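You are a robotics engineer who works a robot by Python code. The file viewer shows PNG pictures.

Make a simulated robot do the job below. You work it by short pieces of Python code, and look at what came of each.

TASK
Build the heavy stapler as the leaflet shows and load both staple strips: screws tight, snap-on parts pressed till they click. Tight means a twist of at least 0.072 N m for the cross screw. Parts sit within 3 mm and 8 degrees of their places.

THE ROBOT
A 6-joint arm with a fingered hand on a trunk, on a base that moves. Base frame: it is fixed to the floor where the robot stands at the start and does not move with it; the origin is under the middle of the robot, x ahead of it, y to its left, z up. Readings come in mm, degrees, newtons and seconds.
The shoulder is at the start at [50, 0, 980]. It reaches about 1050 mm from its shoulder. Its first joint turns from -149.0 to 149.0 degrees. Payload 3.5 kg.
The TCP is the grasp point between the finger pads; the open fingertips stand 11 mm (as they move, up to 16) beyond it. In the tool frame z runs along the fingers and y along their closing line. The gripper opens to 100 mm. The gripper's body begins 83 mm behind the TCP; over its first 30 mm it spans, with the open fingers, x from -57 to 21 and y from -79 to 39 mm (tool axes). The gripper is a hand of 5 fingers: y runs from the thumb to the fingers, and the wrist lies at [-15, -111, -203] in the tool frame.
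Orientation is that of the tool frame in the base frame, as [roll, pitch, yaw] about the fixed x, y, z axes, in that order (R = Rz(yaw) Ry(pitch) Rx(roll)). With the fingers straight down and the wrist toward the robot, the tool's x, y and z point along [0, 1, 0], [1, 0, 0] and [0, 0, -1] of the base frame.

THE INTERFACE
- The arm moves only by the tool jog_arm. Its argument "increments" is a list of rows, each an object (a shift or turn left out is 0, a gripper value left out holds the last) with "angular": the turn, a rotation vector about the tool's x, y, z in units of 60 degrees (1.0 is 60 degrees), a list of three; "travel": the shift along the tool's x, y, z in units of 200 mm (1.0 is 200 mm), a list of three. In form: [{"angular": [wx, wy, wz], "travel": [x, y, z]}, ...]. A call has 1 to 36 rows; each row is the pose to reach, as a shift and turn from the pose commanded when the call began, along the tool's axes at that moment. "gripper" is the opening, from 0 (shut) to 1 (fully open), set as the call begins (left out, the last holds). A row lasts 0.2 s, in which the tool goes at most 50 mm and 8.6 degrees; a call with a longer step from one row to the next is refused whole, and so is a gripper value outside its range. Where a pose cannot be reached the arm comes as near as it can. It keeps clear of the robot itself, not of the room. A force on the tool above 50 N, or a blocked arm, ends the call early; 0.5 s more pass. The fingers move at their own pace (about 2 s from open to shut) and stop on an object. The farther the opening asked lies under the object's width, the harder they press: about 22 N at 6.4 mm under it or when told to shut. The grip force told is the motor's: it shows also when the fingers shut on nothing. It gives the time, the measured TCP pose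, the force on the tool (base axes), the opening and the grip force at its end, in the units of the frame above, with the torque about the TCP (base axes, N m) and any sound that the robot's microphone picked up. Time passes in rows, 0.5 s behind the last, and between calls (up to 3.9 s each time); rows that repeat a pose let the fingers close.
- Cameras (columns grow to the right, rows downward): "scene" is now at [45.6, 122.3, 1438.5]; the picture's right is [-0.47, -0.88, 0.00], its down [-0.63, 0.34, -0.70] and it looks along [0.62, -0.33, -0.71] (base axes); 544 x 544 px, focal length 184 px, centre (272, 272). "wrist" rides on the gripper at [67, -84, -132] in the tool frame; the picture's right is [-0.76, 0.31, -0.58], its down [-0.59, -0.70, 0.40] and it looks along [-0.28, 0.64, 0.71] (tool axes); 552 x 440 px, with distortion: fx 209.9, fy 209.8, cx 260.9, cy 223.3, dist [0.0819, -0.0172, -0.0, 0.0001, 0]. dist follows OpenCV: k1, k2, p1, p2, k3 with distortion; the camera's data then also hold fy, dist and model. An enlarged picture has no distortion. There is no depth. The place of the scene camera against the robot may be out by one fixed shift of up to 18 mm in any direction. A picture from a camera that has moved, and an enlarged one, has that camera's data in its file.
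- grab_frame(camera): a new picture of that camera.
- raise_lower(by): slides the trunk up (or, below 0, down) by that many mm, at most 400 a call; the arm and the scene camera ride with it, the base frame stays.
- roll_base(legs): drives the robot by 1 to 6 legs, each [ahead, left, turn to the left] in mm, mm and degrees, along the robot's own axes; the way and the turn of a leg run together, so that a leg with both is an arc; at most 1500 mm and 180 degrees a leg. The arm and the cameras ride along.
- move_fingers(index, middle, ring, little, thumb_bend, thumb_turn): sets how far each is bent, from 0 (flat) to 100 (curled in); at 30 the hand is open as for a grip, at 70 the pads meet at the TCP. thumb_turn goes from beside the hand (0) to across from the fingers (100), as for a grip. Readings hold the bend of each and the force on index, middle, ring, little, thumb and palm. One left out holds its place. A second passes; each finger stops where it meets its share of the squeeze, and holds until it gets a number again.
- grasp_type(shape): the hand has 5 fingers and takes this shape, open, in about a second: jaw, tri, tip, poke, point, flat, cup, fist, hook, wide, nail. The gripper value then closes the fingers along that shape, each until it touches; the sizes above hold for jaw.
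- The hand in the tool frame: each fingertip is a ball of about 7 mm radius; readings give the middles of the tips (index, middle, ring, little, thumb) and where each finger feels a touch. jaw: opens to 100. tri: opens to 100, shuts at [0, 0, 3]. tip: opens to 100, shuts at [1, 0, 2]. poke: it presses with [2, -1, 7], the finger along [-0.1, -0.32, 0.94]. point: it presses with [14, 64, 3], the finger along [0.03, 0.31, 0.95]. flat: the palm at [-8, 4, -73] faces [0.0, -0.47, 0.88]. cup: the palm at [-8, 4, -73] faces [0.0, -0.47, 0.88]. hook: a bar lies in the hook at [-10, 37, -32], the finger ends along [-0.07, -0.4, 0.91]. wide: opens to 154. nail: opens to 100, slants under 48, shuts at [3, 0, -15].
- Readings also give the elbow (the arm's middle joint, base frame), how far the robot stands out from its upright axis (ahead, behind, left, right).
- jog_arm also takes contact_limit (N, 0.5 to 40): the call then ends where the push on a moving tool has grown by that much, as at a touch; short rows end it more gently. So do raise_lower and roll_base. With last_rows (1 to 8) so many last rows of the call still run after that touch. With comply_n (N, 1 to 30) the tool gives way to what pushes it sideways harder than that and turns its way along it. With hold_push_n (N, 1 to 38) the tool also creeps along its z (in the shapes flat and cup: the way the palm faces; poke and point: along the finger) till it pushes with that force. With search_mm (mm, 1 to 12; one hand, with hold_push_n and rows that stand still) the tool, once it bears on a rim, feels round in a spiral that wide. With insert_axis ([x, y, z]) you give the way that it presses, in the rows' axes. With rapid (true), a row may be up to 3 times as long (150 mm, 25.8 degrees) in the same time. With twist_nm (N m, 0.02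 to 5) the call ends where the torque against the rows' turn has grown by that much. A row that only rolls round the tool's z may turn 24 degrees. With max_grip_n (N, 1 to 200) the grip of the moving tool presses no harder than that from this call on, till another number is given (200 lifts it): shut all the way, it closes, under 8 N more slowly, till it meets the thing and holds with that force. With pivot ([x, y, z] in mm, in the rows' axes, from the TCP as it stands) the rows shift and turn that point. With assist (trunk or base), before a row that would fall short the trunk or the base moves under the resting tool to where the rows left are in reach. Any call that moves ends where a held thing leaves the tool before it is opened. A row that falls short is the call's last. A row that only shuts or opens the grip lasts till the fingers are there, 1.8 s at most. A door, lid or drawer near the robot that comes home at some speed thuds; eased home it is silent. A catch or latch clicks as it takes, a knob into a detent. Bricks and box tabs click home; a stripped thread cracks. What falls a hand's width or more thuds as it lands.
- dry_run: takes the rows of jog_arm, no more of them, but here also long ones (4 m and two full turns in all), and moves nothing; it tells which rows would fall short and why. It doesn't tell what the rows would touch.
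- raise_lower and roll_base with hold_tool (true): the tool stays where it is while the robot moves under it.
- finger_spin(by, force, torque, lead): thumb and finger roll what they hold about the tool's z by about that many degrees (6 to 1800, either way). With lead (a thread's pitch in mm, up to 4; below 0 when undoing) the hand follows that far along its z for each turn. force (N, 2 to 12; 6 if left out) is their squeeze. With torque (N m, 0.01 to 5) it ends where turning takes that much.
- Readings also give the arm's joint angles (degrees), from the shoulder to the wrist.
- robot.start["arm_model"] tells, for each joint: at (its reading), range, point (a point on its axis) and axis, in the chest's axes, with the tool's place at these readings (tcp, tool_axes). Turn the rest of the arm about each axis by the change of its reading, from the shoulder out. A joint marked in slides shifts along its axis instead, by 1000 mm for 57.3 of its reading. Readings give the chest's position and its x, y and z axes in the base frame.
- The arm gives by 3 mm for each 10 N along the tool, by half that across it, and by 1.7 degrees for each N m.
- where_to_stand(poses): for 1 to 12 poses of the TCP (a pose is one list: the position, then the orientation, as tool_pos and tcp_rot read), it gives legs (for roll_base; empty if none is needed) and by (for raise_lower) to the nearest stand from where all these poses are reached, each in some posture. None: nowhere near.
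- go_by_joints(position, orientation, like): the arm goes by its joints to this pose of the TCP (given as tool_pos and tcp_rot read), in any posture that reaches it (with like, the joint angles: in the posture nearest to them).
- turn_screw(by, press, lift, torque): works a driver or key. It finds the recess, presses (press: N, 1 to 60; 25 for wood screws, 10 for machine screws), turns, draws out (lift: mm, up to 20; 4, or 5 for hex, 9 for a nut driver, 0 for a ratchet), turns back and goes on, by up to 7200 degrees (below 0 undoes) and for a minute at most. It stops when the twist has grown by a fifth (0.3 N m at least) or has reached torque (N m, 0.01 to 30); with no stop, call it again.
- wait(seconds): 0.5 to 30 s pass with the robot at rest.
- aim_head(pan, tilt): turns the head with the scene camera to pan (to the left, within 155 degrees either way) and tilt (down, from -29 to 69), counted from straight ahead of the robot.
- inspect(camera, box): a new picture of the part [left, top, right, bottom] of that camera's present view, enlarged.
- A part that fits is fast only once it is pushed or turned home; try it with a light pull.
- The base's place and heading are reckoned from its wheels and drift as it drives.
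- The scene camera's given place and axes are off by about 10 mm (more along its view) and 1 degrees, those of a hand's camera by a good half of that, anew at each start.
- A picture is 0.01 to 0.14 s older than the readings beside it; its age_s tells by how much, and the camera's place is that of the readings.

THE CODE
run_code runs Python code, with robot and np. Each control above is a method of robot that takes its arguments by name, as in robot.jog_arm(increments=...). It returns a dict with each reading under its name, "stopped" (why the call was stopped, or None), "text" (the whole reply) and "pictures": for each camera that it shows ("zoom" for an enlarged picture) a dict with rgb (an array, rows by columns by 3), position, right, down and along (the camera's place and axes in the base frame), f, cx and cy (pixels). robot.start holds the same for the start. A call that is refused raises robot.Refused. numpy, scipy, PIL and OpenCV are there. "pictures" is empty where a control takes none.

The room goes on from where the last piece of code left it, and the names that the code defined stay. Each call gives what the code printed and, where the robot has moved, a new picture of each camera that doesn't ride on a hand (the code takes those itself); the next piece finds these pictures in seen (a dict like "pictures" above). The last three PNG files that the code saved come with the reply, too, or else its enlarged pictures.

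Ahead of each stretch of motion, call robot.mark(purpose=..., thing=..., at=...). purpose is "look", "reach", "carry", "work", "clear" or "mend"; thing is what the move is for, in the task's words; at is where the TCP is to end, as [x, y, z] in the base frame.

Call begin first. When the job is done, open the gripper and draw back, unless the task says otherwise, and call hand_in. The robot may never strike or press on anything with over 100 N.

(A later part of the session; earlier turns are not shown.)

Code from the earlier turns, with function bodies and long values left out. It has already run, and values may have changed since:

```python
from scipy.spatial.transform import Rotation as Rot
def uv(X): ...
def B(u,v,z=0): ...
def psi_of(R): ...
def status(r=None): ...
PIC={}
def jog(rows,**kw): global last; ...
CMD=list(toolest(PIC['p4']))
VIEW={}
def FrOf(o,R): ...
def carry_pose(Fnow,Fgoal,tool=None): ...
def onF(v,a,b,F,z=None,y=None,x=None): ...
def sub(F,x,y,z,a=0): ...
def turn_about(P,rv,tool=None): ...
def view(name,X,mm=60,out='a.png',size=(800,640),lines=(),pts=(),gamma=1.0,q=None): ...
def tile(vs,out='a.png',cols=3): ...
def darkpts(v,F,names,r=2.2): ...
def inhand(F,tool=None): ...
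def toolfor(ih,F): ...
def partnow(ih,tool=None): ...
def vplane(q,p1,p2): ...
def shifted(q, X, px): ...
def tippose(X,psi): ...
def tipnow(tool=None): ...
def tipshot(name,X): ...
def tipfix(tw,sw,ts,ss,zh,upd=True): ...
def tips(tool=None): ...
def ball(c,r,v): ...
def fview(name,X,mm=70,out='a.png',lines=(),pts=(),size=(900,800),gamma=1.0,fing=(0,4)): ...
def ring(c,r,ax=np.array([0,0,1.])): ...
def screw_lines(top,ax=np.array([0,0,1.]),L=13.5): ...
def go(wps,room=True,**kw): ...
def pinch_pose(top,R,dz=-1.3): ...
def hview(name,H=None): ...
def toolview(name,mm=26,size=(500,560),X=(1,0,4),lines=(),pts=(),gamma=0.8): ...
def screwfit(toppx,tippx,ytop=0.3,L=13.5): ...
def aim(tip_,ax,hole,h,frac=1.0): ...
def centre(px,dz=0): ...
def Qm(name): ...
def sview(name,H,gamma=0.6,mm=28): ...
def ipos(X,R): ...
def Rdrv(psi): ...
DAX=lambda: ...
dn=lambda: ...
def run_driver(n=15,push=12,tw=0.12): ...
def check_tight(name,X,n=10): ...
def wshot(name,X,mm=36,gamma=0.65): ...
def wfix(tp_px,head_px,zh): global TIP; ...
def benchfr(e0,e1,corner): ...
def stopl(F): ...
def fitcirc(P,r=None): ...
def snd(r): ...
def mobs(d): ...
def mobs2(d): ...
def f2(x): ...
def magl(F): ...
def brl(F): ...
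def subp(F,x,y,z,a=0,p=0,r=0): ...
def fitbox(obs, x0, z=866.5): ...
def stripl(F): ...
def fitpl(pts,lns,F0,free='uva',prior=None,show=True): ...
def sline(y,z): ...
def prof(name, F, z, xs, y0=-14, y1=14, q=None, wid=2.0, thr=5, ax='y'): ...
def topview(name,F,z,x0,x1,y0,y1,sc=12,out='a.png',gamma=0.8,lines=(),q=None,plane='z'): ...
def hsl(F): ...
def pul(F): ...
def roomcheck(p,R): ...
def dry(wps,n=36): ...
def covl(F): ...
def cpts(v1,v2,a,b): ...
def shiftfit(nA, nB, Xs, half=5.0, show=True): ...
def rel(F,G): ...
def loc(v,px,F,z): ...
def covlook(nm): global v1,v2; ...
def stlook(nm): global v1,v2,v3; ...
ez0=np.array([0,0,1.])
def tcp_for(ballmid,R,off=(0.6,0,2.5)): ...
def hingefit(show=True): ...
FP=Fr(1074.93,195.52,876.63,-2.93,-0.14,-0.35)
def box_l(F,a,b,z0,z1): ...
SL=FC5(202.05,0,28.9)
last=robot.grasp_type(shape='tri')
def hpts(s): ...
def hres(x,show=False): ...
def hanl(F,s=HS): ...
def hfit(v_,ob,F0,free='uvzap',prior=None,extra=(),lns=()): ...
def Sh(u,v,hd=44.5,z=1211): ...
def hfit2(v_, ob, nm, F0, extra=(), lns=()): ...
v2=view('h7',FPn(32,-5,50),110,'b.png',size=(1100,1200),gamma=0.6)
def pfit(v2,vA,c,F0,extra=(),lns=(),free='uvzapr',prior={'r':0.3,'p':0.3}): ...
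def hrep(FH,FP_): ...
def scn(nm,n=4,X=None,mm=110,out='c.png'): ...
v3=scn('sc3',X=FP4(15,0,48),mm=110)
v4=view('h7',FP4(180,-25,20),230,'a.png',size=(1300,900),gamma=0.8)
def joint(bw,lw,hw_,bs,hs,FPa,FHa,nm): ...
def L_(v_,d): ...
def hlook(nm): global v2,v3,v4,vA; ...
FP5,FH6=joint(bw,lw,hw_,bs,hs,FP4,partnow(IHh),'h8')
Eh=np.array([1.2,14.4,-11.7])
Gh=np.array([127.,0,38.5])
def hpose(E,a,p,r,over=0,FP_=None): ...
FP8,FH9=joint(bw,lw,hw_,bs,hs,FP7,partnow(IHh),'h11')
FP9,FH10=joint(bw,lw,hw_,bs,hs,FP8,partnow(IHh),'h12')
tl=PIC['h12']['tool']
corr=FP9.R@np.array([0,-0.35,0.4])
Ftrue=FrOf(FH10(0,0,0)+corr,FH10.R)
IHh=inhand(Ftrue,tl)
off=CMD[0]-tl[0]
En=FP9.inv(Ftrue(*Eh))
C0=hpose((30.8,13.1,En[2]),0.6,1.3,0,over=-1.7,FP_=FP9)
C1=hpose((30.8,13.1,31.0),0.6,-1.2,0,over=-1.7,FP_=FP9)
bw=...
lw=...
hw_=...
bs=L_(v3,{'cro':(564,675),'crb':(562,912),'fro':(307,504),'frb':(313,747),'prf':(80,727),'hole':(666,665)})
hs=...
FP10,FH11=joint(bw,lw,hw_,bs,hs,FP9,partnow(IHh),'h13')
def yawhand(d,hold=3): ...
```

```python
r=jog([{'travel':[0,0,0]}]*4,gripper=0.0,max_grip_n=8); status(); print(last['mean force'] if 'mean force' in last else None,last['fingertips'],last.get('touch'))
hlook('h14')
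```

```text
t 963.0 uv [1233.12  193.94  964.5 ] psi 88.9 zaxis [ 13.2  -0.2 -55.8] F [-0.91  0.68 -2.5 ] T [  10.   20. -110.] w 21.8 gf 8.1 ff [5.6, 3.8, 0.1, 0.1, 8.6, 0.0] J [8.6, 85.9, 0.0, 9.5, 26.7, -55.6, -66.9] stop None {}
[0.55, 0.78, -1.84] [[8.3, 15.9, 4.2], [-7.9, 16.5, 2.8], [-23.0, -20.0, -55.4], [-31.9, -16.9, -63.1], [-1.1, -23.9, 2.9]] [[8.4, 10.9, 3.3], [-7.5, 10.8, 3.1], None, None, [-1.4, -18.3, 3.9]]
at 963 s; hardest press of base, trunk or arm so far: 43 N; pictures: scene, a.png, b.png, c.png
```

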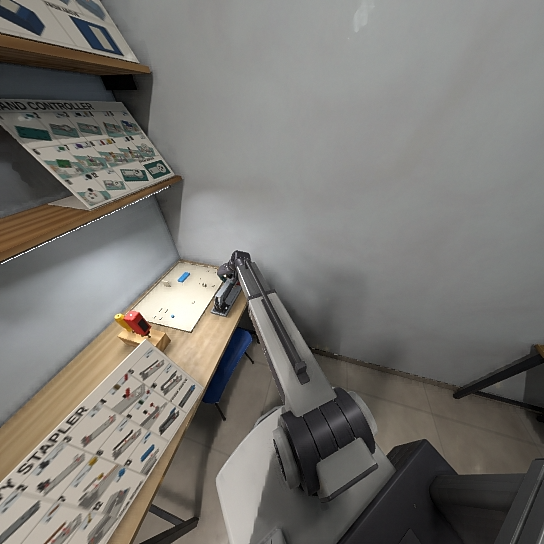

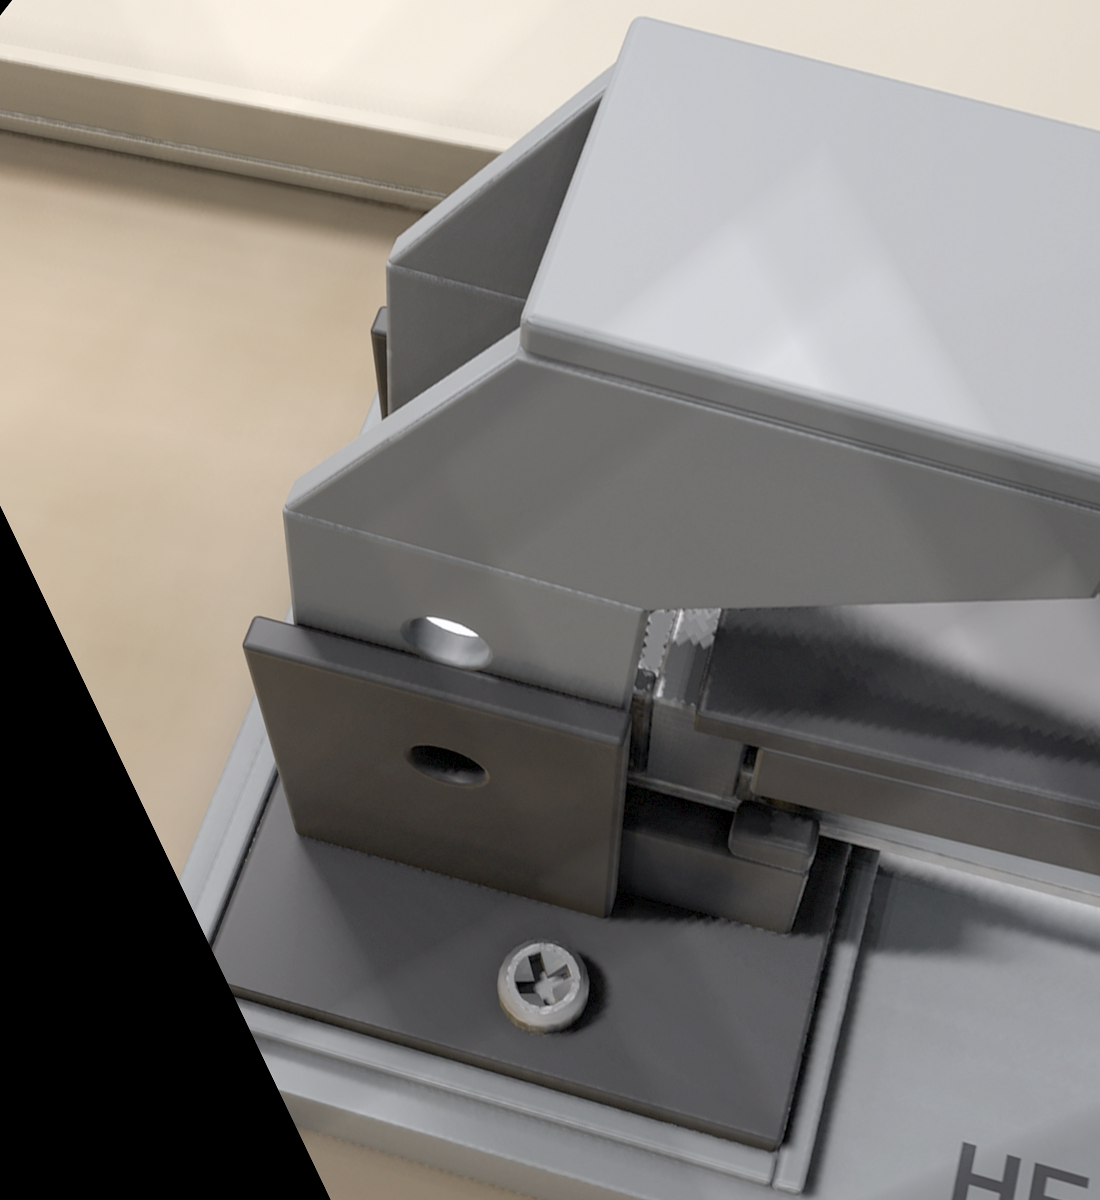

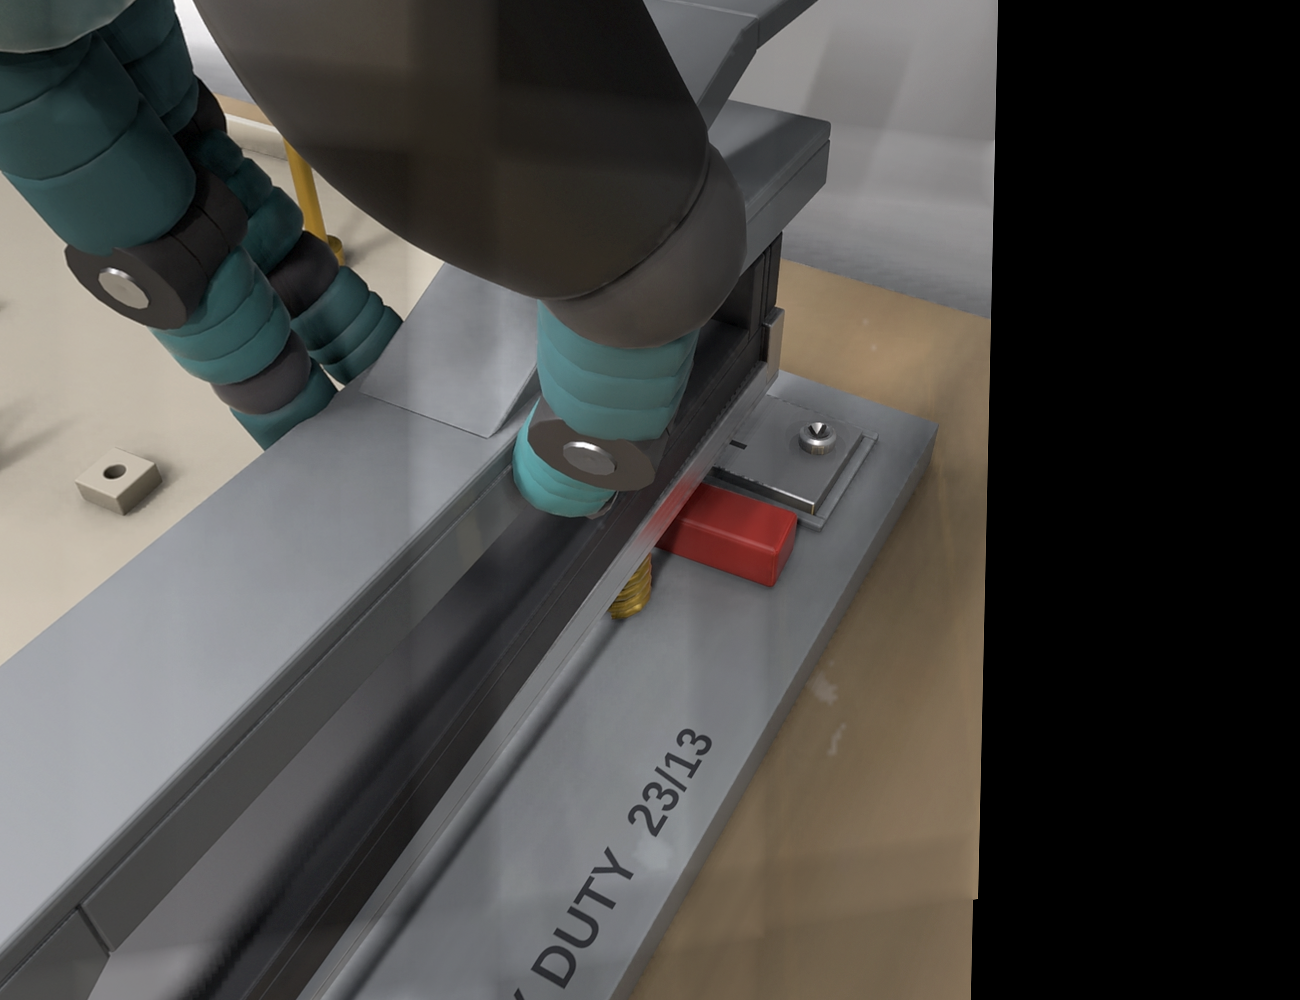

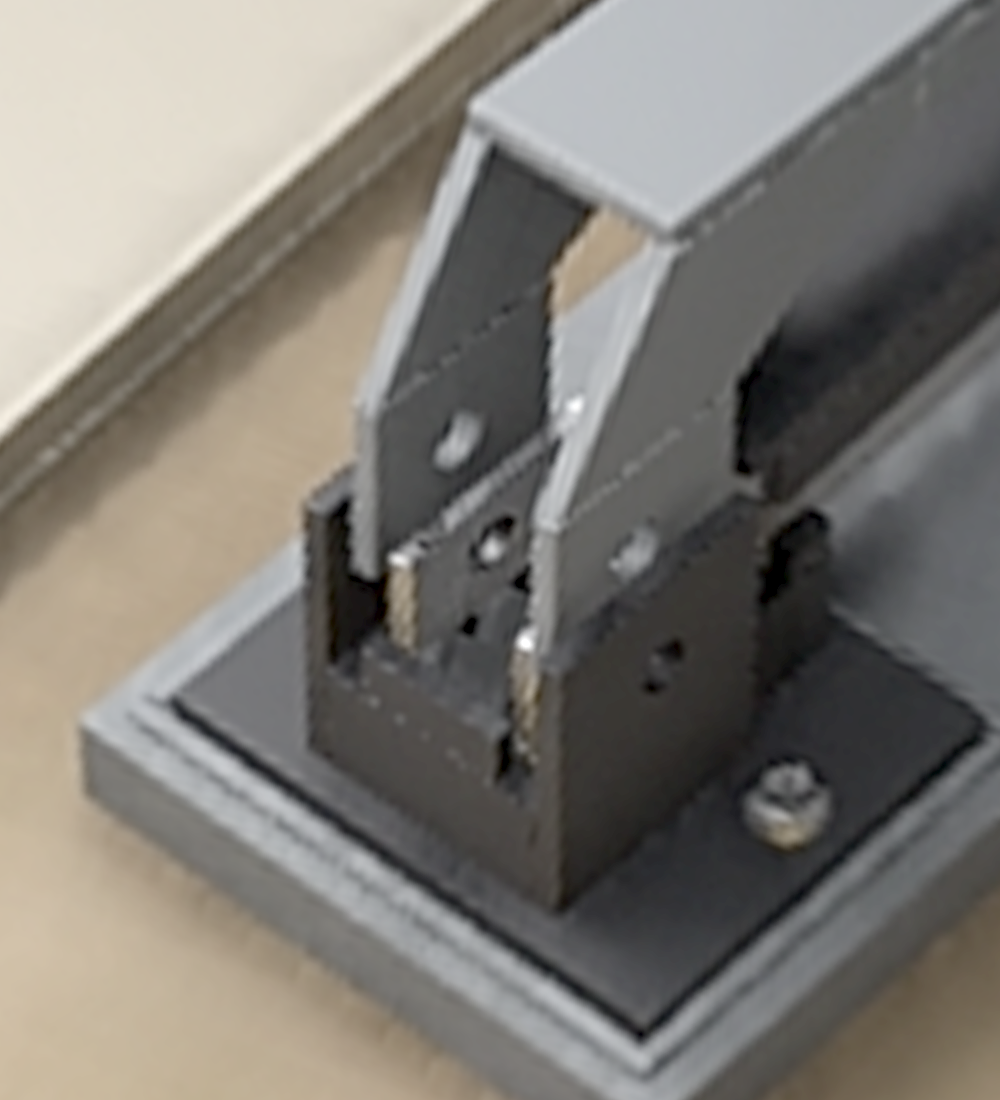

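```python
bw=L_(v2,{'cro':(243,647),'cri':(255,615),'cfo':(622,745),'cfi':(631,711),'hole':(448,765),'cfb':(608,918),'crb':(298,835),'fro':(379,307)})+[(v4,'pc',(939,426))]
lw=[(v4,(0,-43.6,0),(288,-43.6,0),(609,999)),(v2,(0,-43.6,0),(288,-43.6,0),(255,1051)),(v2,(0,-43.6,0),(0,43.6,0),(180,876)),(v2,(0,-43.6,0),(0,43.6,0),(254,700))]
hw_=L_(v2,{'hole':(448,643),'ert':(283,509),'eft':(642,610),'trn':(521,321),'trf':(634,15),'fert':(386,263),'fsb':(1092,597)})+[(v4,'rfn',(490,437)),(v4,'rff',(359,393)),(v4,'cfb',(827,183)),(v4,'cft',(831,123))]
bs=L_(v3,{'cro':(564,675),'crb':(562,912),'fro':(307,504),'frb':(313,747),'prf':(80,727),'hole':(666,665)})
hs=L_(v3,{'ferb':(378,580),'hole':(634,552),'fhole':(457,438),'ert':(557,530),'trn':(672,234),'trf':(467,106),'ferto':(355,405)})
FP11,FH12=joint(bw,lw,hw_,bs,hs,FP10,FH11,'h14')
print('front flange bottom',FP11.inv(FH12(222,0,32)).round(2),FP11.inv(FH12(170,0,42.6)).round(2),FP11.inv(FH12(222,0,42.6)).round(2))
print('nose top',onF(v4,784,309,FP11,z=40.5),onF(v4,784,309,FP11,x=259.3),'flange',onF(v4,827,183,FP11,x=265))
print(FP11.inv(FH12(*Gh)).round(2), FP11.inv(CMD[0]+CMD[1]@np.array([0,-3.7,3.3])).round(2))
```

```text
Fr(1077.29,197.31,876.23,-3.12,p=-0.20,r=0.24) Fr(1106.11,195.09,925.34,-3.20,p=2.00,r=-2.11)
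[0.4 0.3 0.1 0.3 0.2 0.3 0.8 0.7 0.1 0.4 0.2 0.3 0.4 0.3 0.4 0.3 0.6 0.3
 0.4 0.3 0.5 0.7 0.  0.  0.9 0.3 0.2 0.2 0.4 0.2 0.1 0.2 0.3] [-0.4  2.2 -0.4 -0.6] grip [126.7   1.3  39.8]
  handle x 0 [29.06 -0.44 49.01]
  handle x 127 [155.97  -0.63  44.14]
  handle x 170 [198.94  -0.7   42.49]
  handle x 222 [250.9   -0.78  40.5 ]
  ear bottoms [ 15.03 -15.28  38.44] [ 44.6  -15.33  37.31]
front flange bottom [252.13   0.53  72.45] [200.57   1.05  85.03] [252.54   0.97  83.03]
nose top [262.38  -8.57  40.5 ] [259.3   -9.77  42.95] flange [265.   -14.08  72.79]
[157.45   0.94  82.58] [157.6    2.08  83.45]
at 963 s; hardest press of base, trunk or arm so far: 43 N; pictures: none, as the robot has not moved
```

```python
for nm,F_ in (('h8',FP5),('h11',FP8)):
    w=view(nm,F_(255,-8,45),110,{'h8':'a.png','h11':'b.png'}[nm],size=(900,1000),gamma=0.7)
vb4=view('bl4',SL+B(-20,0,0)-B(0,0,0),150,None,size=(1000,900))
Fq=fitpl([(vb4,(288.4,-43.6,0),(885,674))],[(vb4,(0,-43.6,0),(288,-43.6,0),(515,853)),(vb4,(0,43.6,0),(288,43.6,0),(40,610)),(vb4,(0,43.6,0),(288,43.6,0),(535,383)),(vb4,(288.4,-43,0),(288.4,43,0),(695,425))],FP,'uvza',prior={'z':0.5})
print('nose',onF(vb4,686,496,Fq,z=40.6),'guide',onF(vb4,693,420,Fq,z=59.4),onF(vb4,539,365,Fq,z=59.4),onF(vb4,609,463,Fq,z=59.4),'spring top',onF(vb4,293,499,Fq,z=71))
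```

```text
Fr(1077.75,202.01,872.83,-3.78,p=-0.14,r=-0.35) res [1.44] [ 2.4  -1.   -0.2   0.99]
nose [260.7  -11.78  40.6 ] guide [261.45  -8.62  59.4 ] [245.32  11.82  59.4 ] [245.98  -9.14  59.4 ] spring top [199.68   1.32  71.  ]
at 963 s; hardest press of base, trunk or arm so far: 43 N; pictures: a.png, b.png
```

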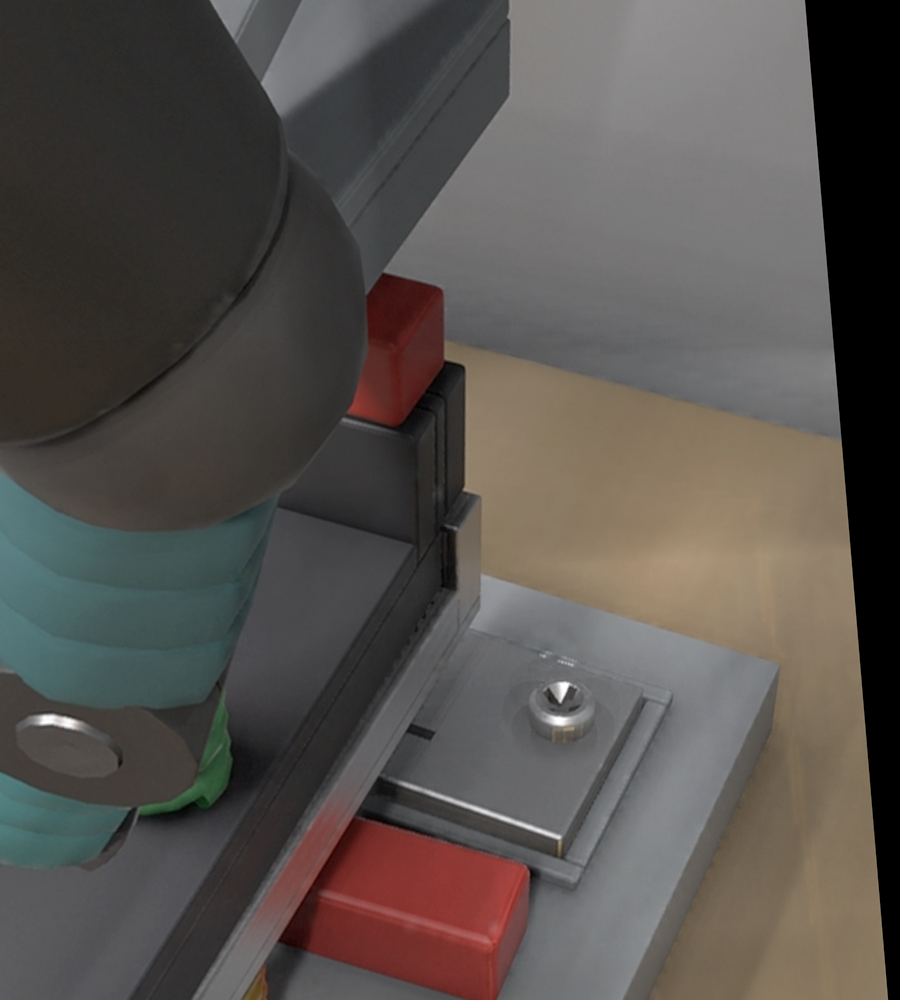

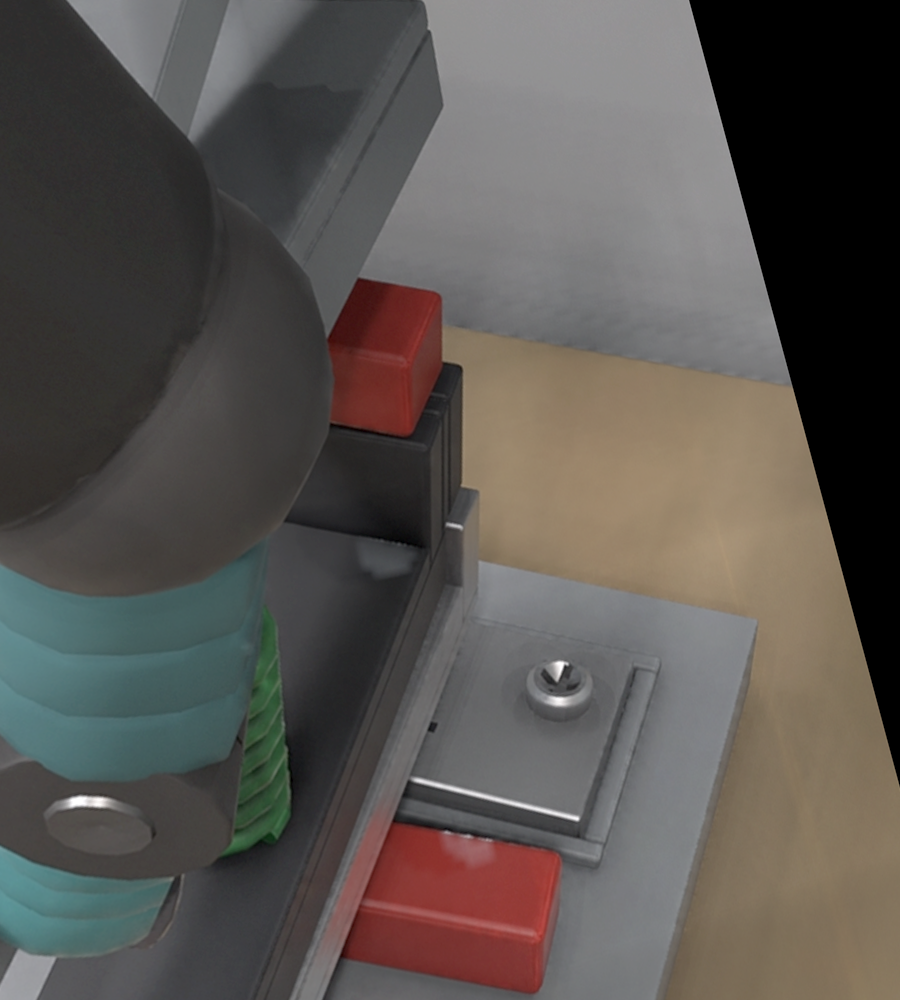

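```python
wa,wb=VIEW['a'],VIEW['b']
for w,F_,pp in ((wa,FP5,dict(cap=(444,289),nose=(482,497),noseb=(481,609),guide=(466,367),pc=(779,664),slot=(434,736))),(wb,FP8,dict(cap=(442,294),nose=(479,491),noseb=(478,598),guide=(462,367),pc=(757,620),slot=(436,728)))):
    print('cap',onF(w,*pp['cap'],F_,z=71),'guide',onF(w,*pp['guide'],F_,z=59.6),'nose',onF(w,*pp['nose'],F_,z=40.7),onF(w,*pp['noseb'],F_,z=21.0),'pc',onF(w,*pp['pc'],F_,z=0),'slot',onF(w,*pp['slot'],F_,z=3))
    print('   x-fixed: cap',onF(w,*pp['cap'],F_,x=259.0),'guide',onF(w,*pp['guide'],F_,x=260),'nose',onF(w,*pp['nose'],F_,x=259.5),onF(w,*pp['noseb'],F_,x=259.5))
```

```text
cap [261.87  -4.22  71.  ] guide [262.77  -6.67  59.6 ] nose [261.64  -9.42  40.7 ] [261.87  -9.33  21.  ] pc [288.75 -43.65  -0.  ] slot [253.92  -6.03   3.  ]
   x-fixed: cap [259.    -5.52  73.26] guide [260.    -7.89  61.94] nose [259.5  -10.33  42.73] [259.5  -10.34  23.48]
cap [261.96  -4.95  71.  ] guide [262.95  -7.14  59.6 ] nose [261.93  -9.74  40.7 ] [262.23  -9.71  21.  ] pc [288.85 -43.91  -0.  ] slot [253.89  -6.37   3.  ]
   x-fixed: cap [259.    -5.85  73.45] guide [260.    -7.99  62.2 ] nose [259.5  -10.42  43.08] [259.5  -10.47  23.95]
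at 963 s; hardest press of base, trunk or arm so far: 43 N; pictures: none, as the robot has not moved
```

```python
tl=PIC['h14']['tool']; IHh=inhand(FH12,tl); off=CMD[0]-tl[0]; En=FP11.inv(FH12(*Eh)); print(uv(off),En)
D0=hpose((En[0]-0.3,En[1]-0.3,En[2]),1.0,2.2,-0.8,over=-0.8,FP_=FP11)
D1=hpose((30.8,En[1]-0.3,26.0),1.0,-0.8,-0.8,over=-0.8,FP_=FP11)
D2=(D1[0]-9*ez0,D1[1])
for T in (D0,D1,D2): print(uv(T[0]-CMD[0]),psi_of(T[1]))
robot.mark(purpose='carry',thing='handle',at=D2[0].tolist())
z0=CMD[0][2]
go([D0,D1,D2],step=1.3,astep=0.7,blend=0.3,upd=False,contact_limit=3.0,hold=1)
print('went',z0-CMD[0][2],last['fingertips'])
hlook('h15')
```

```text
[ 0.35  0.65 -0.27] [29.81 13.47 36.69]
[-0.05  0.64 -0.24] 89.1190410118781
[-1.54  0.69 -4.39] 89.18799308774997
[ -1.54   0.69 -13.39] 89.18799308774997
t 966.3 uv [1230.29  193.51  954.2 ] psi 89.0 zaxis [ 16.2   1.3 -54.9] F [-1.26  0.16 -1.6 ] T [ 20. -10.  10.] w 22.3 gf 8.4 ff [4.7, 3.9, 0.0, 0.0, 8.4, 0.0] J [8.3, 84.5, 0.0, 8.8, 27.6, -51.5, -69.2] stop stopped in row 14: the force on the tool changed by as much as was asked; the commanded pose now lies on the row's line, as far along as the tool got {}
   cmd [1230.86  194.29  954.04] meas-cmd [0. 0. 0.] [0. 0. 0.]
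went 9.40742098838848 [[8.3, 15.9, 4.2], [-8.6, 16.1, 3.5], [-23.0, -20.0, -55.4], [-31.9, -16.9, -63.1], [-1.1, -23.9, 2.9]]
at 966 s; hardest press of base, trunk or arm so far: 43 N; pictures: scene, a.png, b.png, c.png
```

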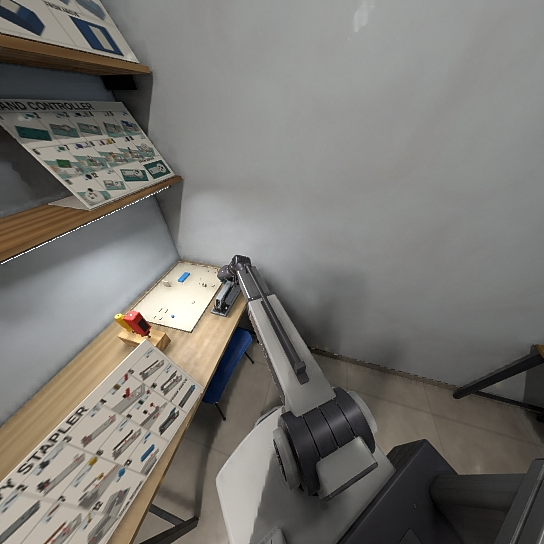

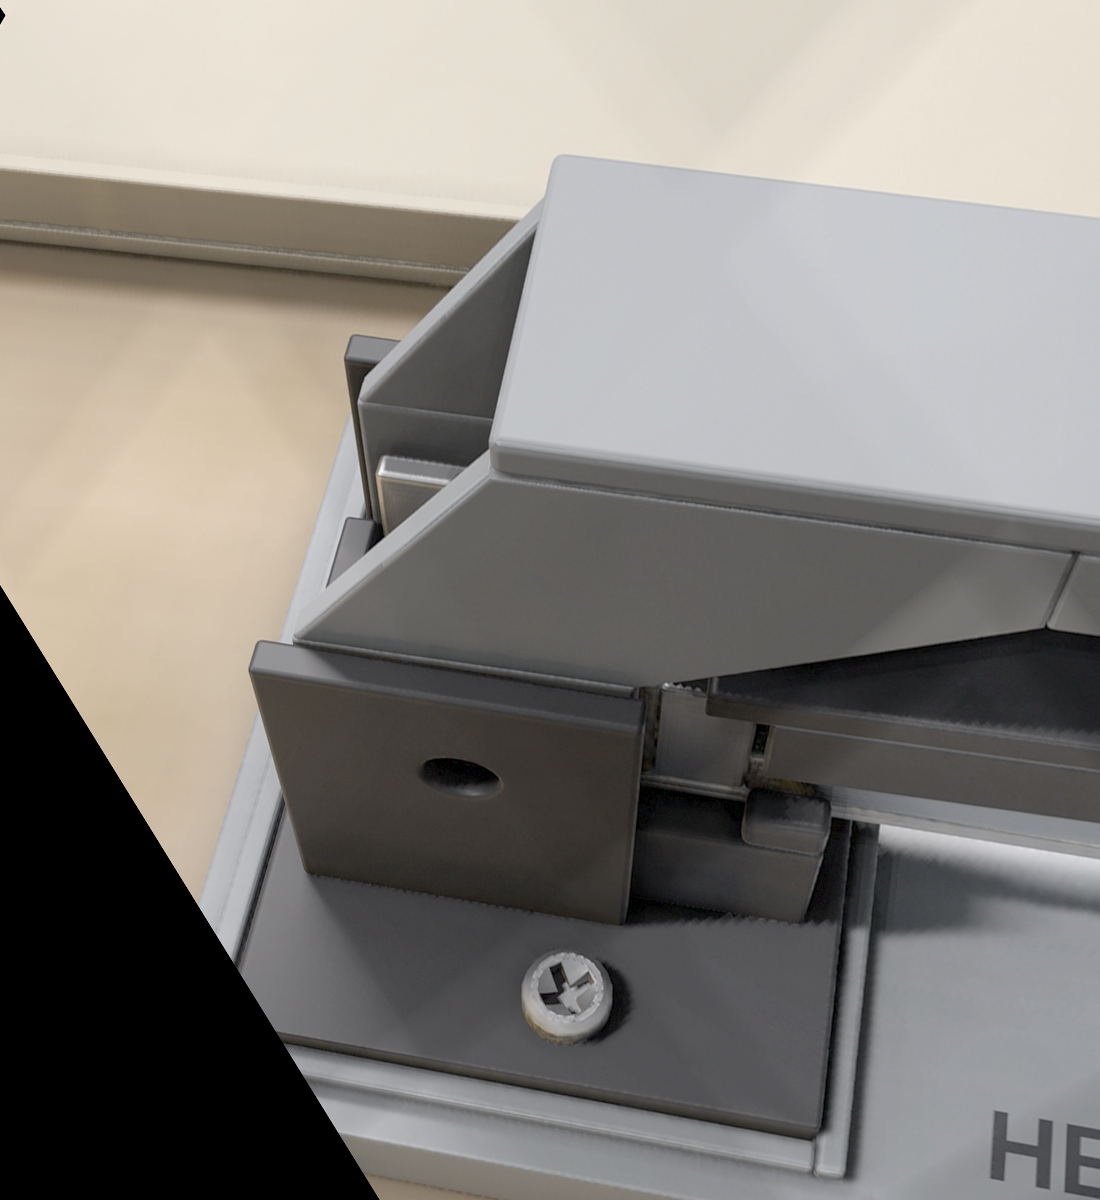

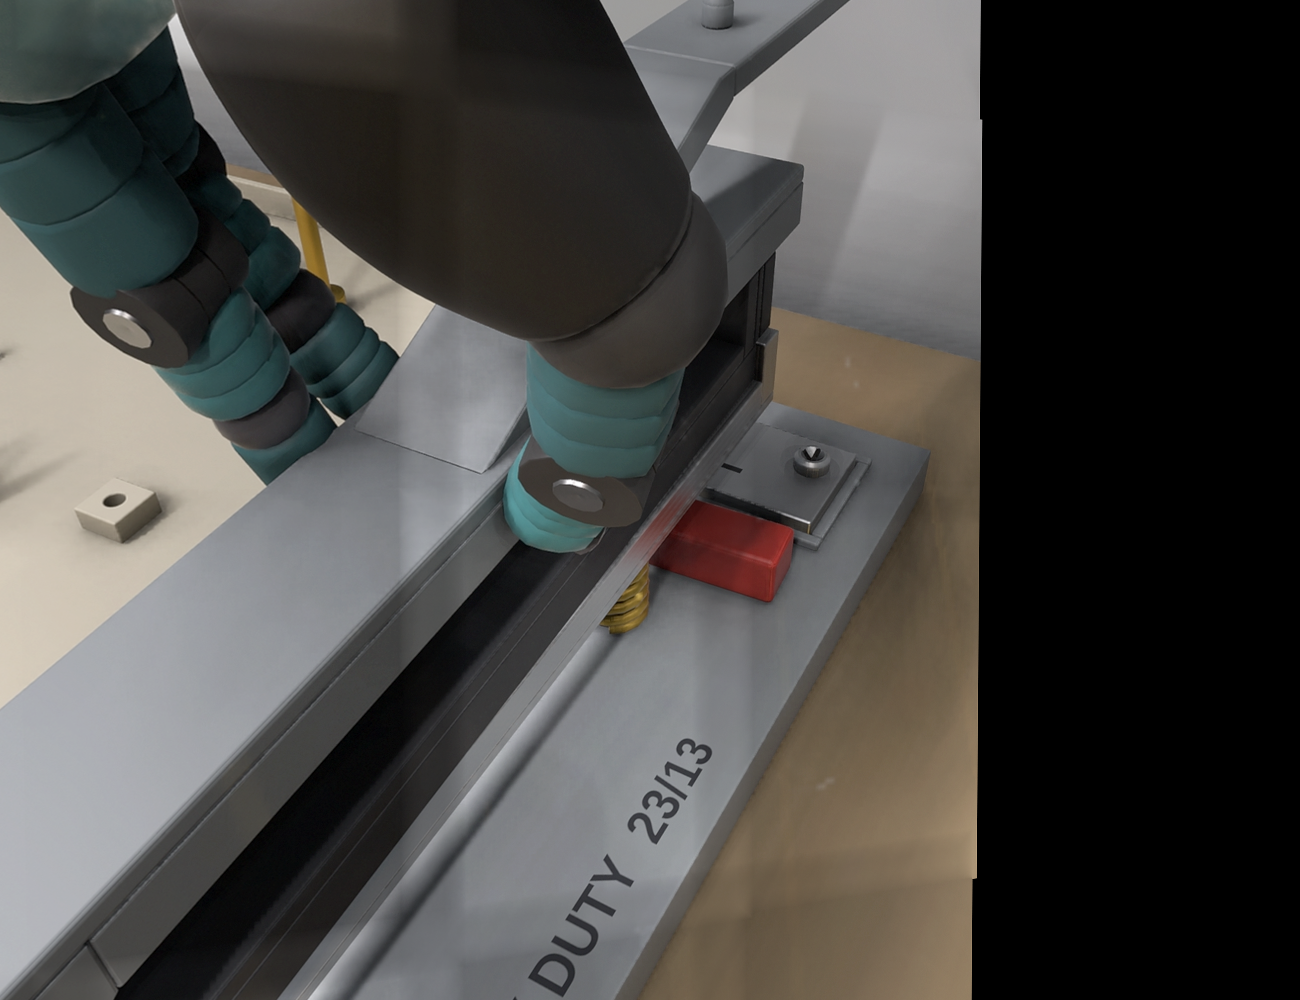

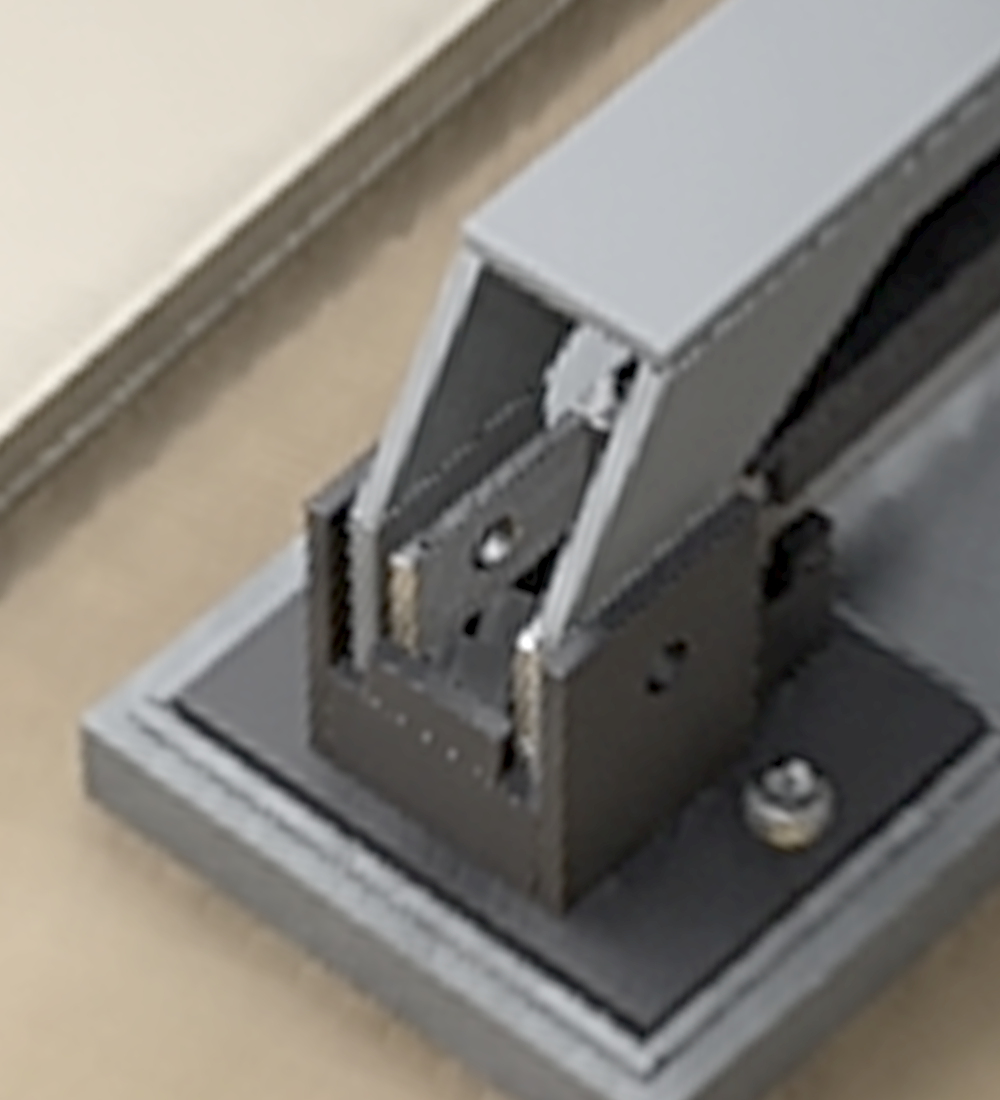

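```python
bw=L_(v2,{'cro':(249,672),'cri':(257,640),'cfo':(641,730),'cfi':(646,702),'hole':(461,778),'cfb':(622,925),'crb':(306,872),'fro':(351,334)})+[(v2,(11.9,15.7,46.4),(344,360)),(v4,'pc',(930,452))]
lw=[(v4,(0,-43.6,0),(288,-43.6,0),(613,999)),(v2,(0,-43.6,0),(288,-43.6,0),(360,1149)),(v2,(0,-43.6,0),(0,43.6,0),(203,900)),(v2,(0,-43.6,0),(0,43.6,0),(350,420))]
hw_=L_(v2,{'ert':(293,640),'eft':(636,689),'trn':(490,442),'trf':(554,153),'fert':(358,401),'fsb':(1046,629)})+[(v4,'rfn',(483,473)),(v4,'rff',(355,428)),(v4,'cfb',(800,222)),(v4,'cft',(804,168)),(v4,'rtn',(735,66))]
bs=L_(v3,{'cro':(564,675),'crb':(562,912),'fro':(307,504),'frb':(313,747),'prf':(80,727),'hole':(666,665)})
hs=L_(v3,{'trn':(662,359),'trf':(461,231),'ferto':(351,516)})
FP12,FH13=joint(bw,lw[:1]+lw[2:],hw_,bs,hs,FP11,subp(FP11,29.6,-0.5,33),'h15')
print('front flange bottom',FP12.inv(FH13(222,0,32)).round(2),FP12.inv(FH13(170,0,42.6)).round(2),FP12.inv(FH13(222,0,42.6)).round(2))
print('ear corners on y=-15',onF(v2,293,640,FP12,y=-15),onF(v2,636,689,FP12,y=-15),'far',onF(v2,358,401,FP12,y=10.9),'mag far ear',onF(v2,377,473,FP12,z=40.3),onF(v2,383,456,FP12,z=40.3))
w=view('h15',FP12(29,-17,40),45,'a.png',size=(1200,1000),gamma=0.45)
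```

```text
Fr(1077.45,196.81,876.70,-2.88,p=-0.03,r=-0.17) Fr(1105.60,195.25,909.66,-2.14,p=-0.84,r=0.58)
[0.4 0.3 0.3 0.1 0.1 0.3 0.2 0.6 0.5 0.3 0.3 0.4 0.6 0.2 0.2 0.2 0.2 0.5
 0.2 1.  1.1 0.4 0.6 0.  0.2 0.7 0.2 0.1 0.2 0.4] [ 0.  -1.  -0.8] grip [126.8   1.4  39.4]
  handle x 0 [28.22 -0.24 32.94]
  handle x 127 [155.2    1.39  34.75]
  handle x 170 [198.19   1.95  35.35]
  handle x 222 [250.18   2.61  36.09]
  ear bottoms [ 14.97 -14.66  20.86] [ 44.57 -14.28  21.28]
front flange bottom [249.73   2.19  68.09] [197.59   1.38  77.95] [249.58   2.05  78.68]
ear corners on y=-15 [ 14.57 -15.    46.08] [ 44.55 -15.    47.28] far [14.05 10.9  46.87] mag far ear [16.11  7.7  40.3 ] [16.2   9.77 40.3 ]
at 966 s; hardest press of base, trunk or arm so far: 43 N; pictures: a.png
```

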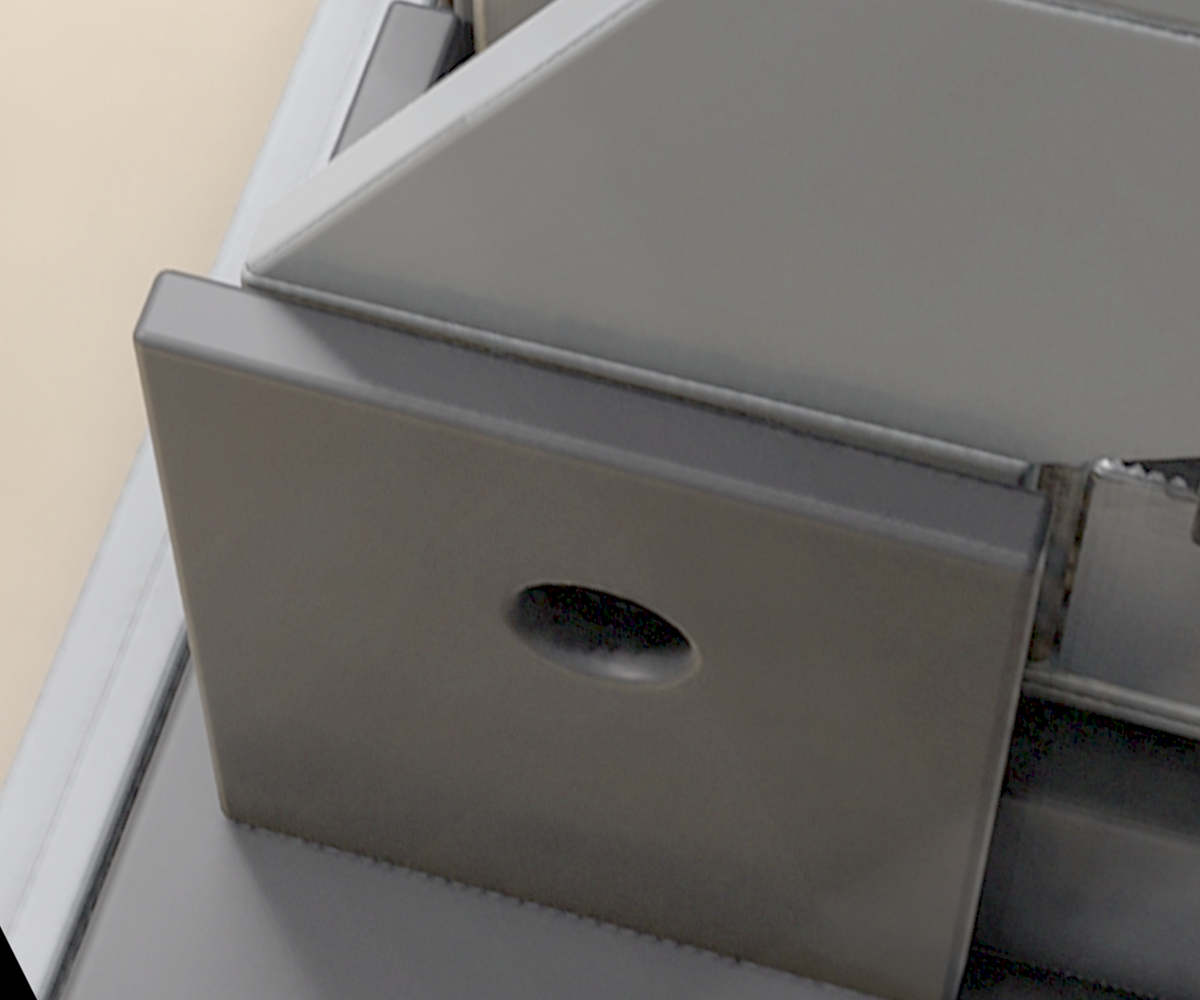

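```python
ex,ey,ez=FP12.R.T
p0,R0=CMD[0].copy(),CMD[1].copy()
P1=p0+1.6*ex
piv=FP12(29.6,0,20.7); Rr=Rot.from_rotvec(ey*np.radians(2.4)).as_matrix()
P2=piv+Rr@(P1-piv); R2=Rr@R0; print(uv(P2-p0))
z0=CMD[0][2]
go([(P1,R0),(P2,R2)],step=0.8,astep=0.4,blend=0.2,upd=False,contact_limit=3.2,hold=1)
print('went',uv(CMD[0]-p0),last['fingertips'])
hlook('h16')
w=view('h16',FP12(29,-17,40),45,'c.png',size=(1200,1000),gamma=0.45)
```

```text
[ 3.86 -0.21 -5.3 ]
t 967.9 uv [1232.18  192.7   953.1 ] psi 89.1 zaxis [ 15.9   1.1 -55. ] F [-0.49 -0.51  1.  ] T [11. 34.  0.] w 22.9 gf 7.9 ff [4.6, 4.0, 0.0, 0.1, 8.7, 0.0] J [8.4, 84.5, 0.0, 9.0, 27.7, -51.8, -69.3] stop stopped in row 5: the force on the tool changed by as much as was asked; the commanded pose now lies on the row's line, as far along as the tool got {}
   cmd [1233.33  193.63  953.66] meas-cmd [0. 0. 0.] [ 0. -0. -0.]
went [ 2.47 -0.66 -0.38] [[8.3, 15.9, 4.2], [-8.6, 16.1, 3.5], [-23.0, -20.0, -55.4], [-31.9, -16.9, -63.1], [0.2, -23.7, 3.3]]
at 968 s; hardest press of base, trunk or arm so far: 43 N; pictures: scene, a.png, b.png, c.png
```

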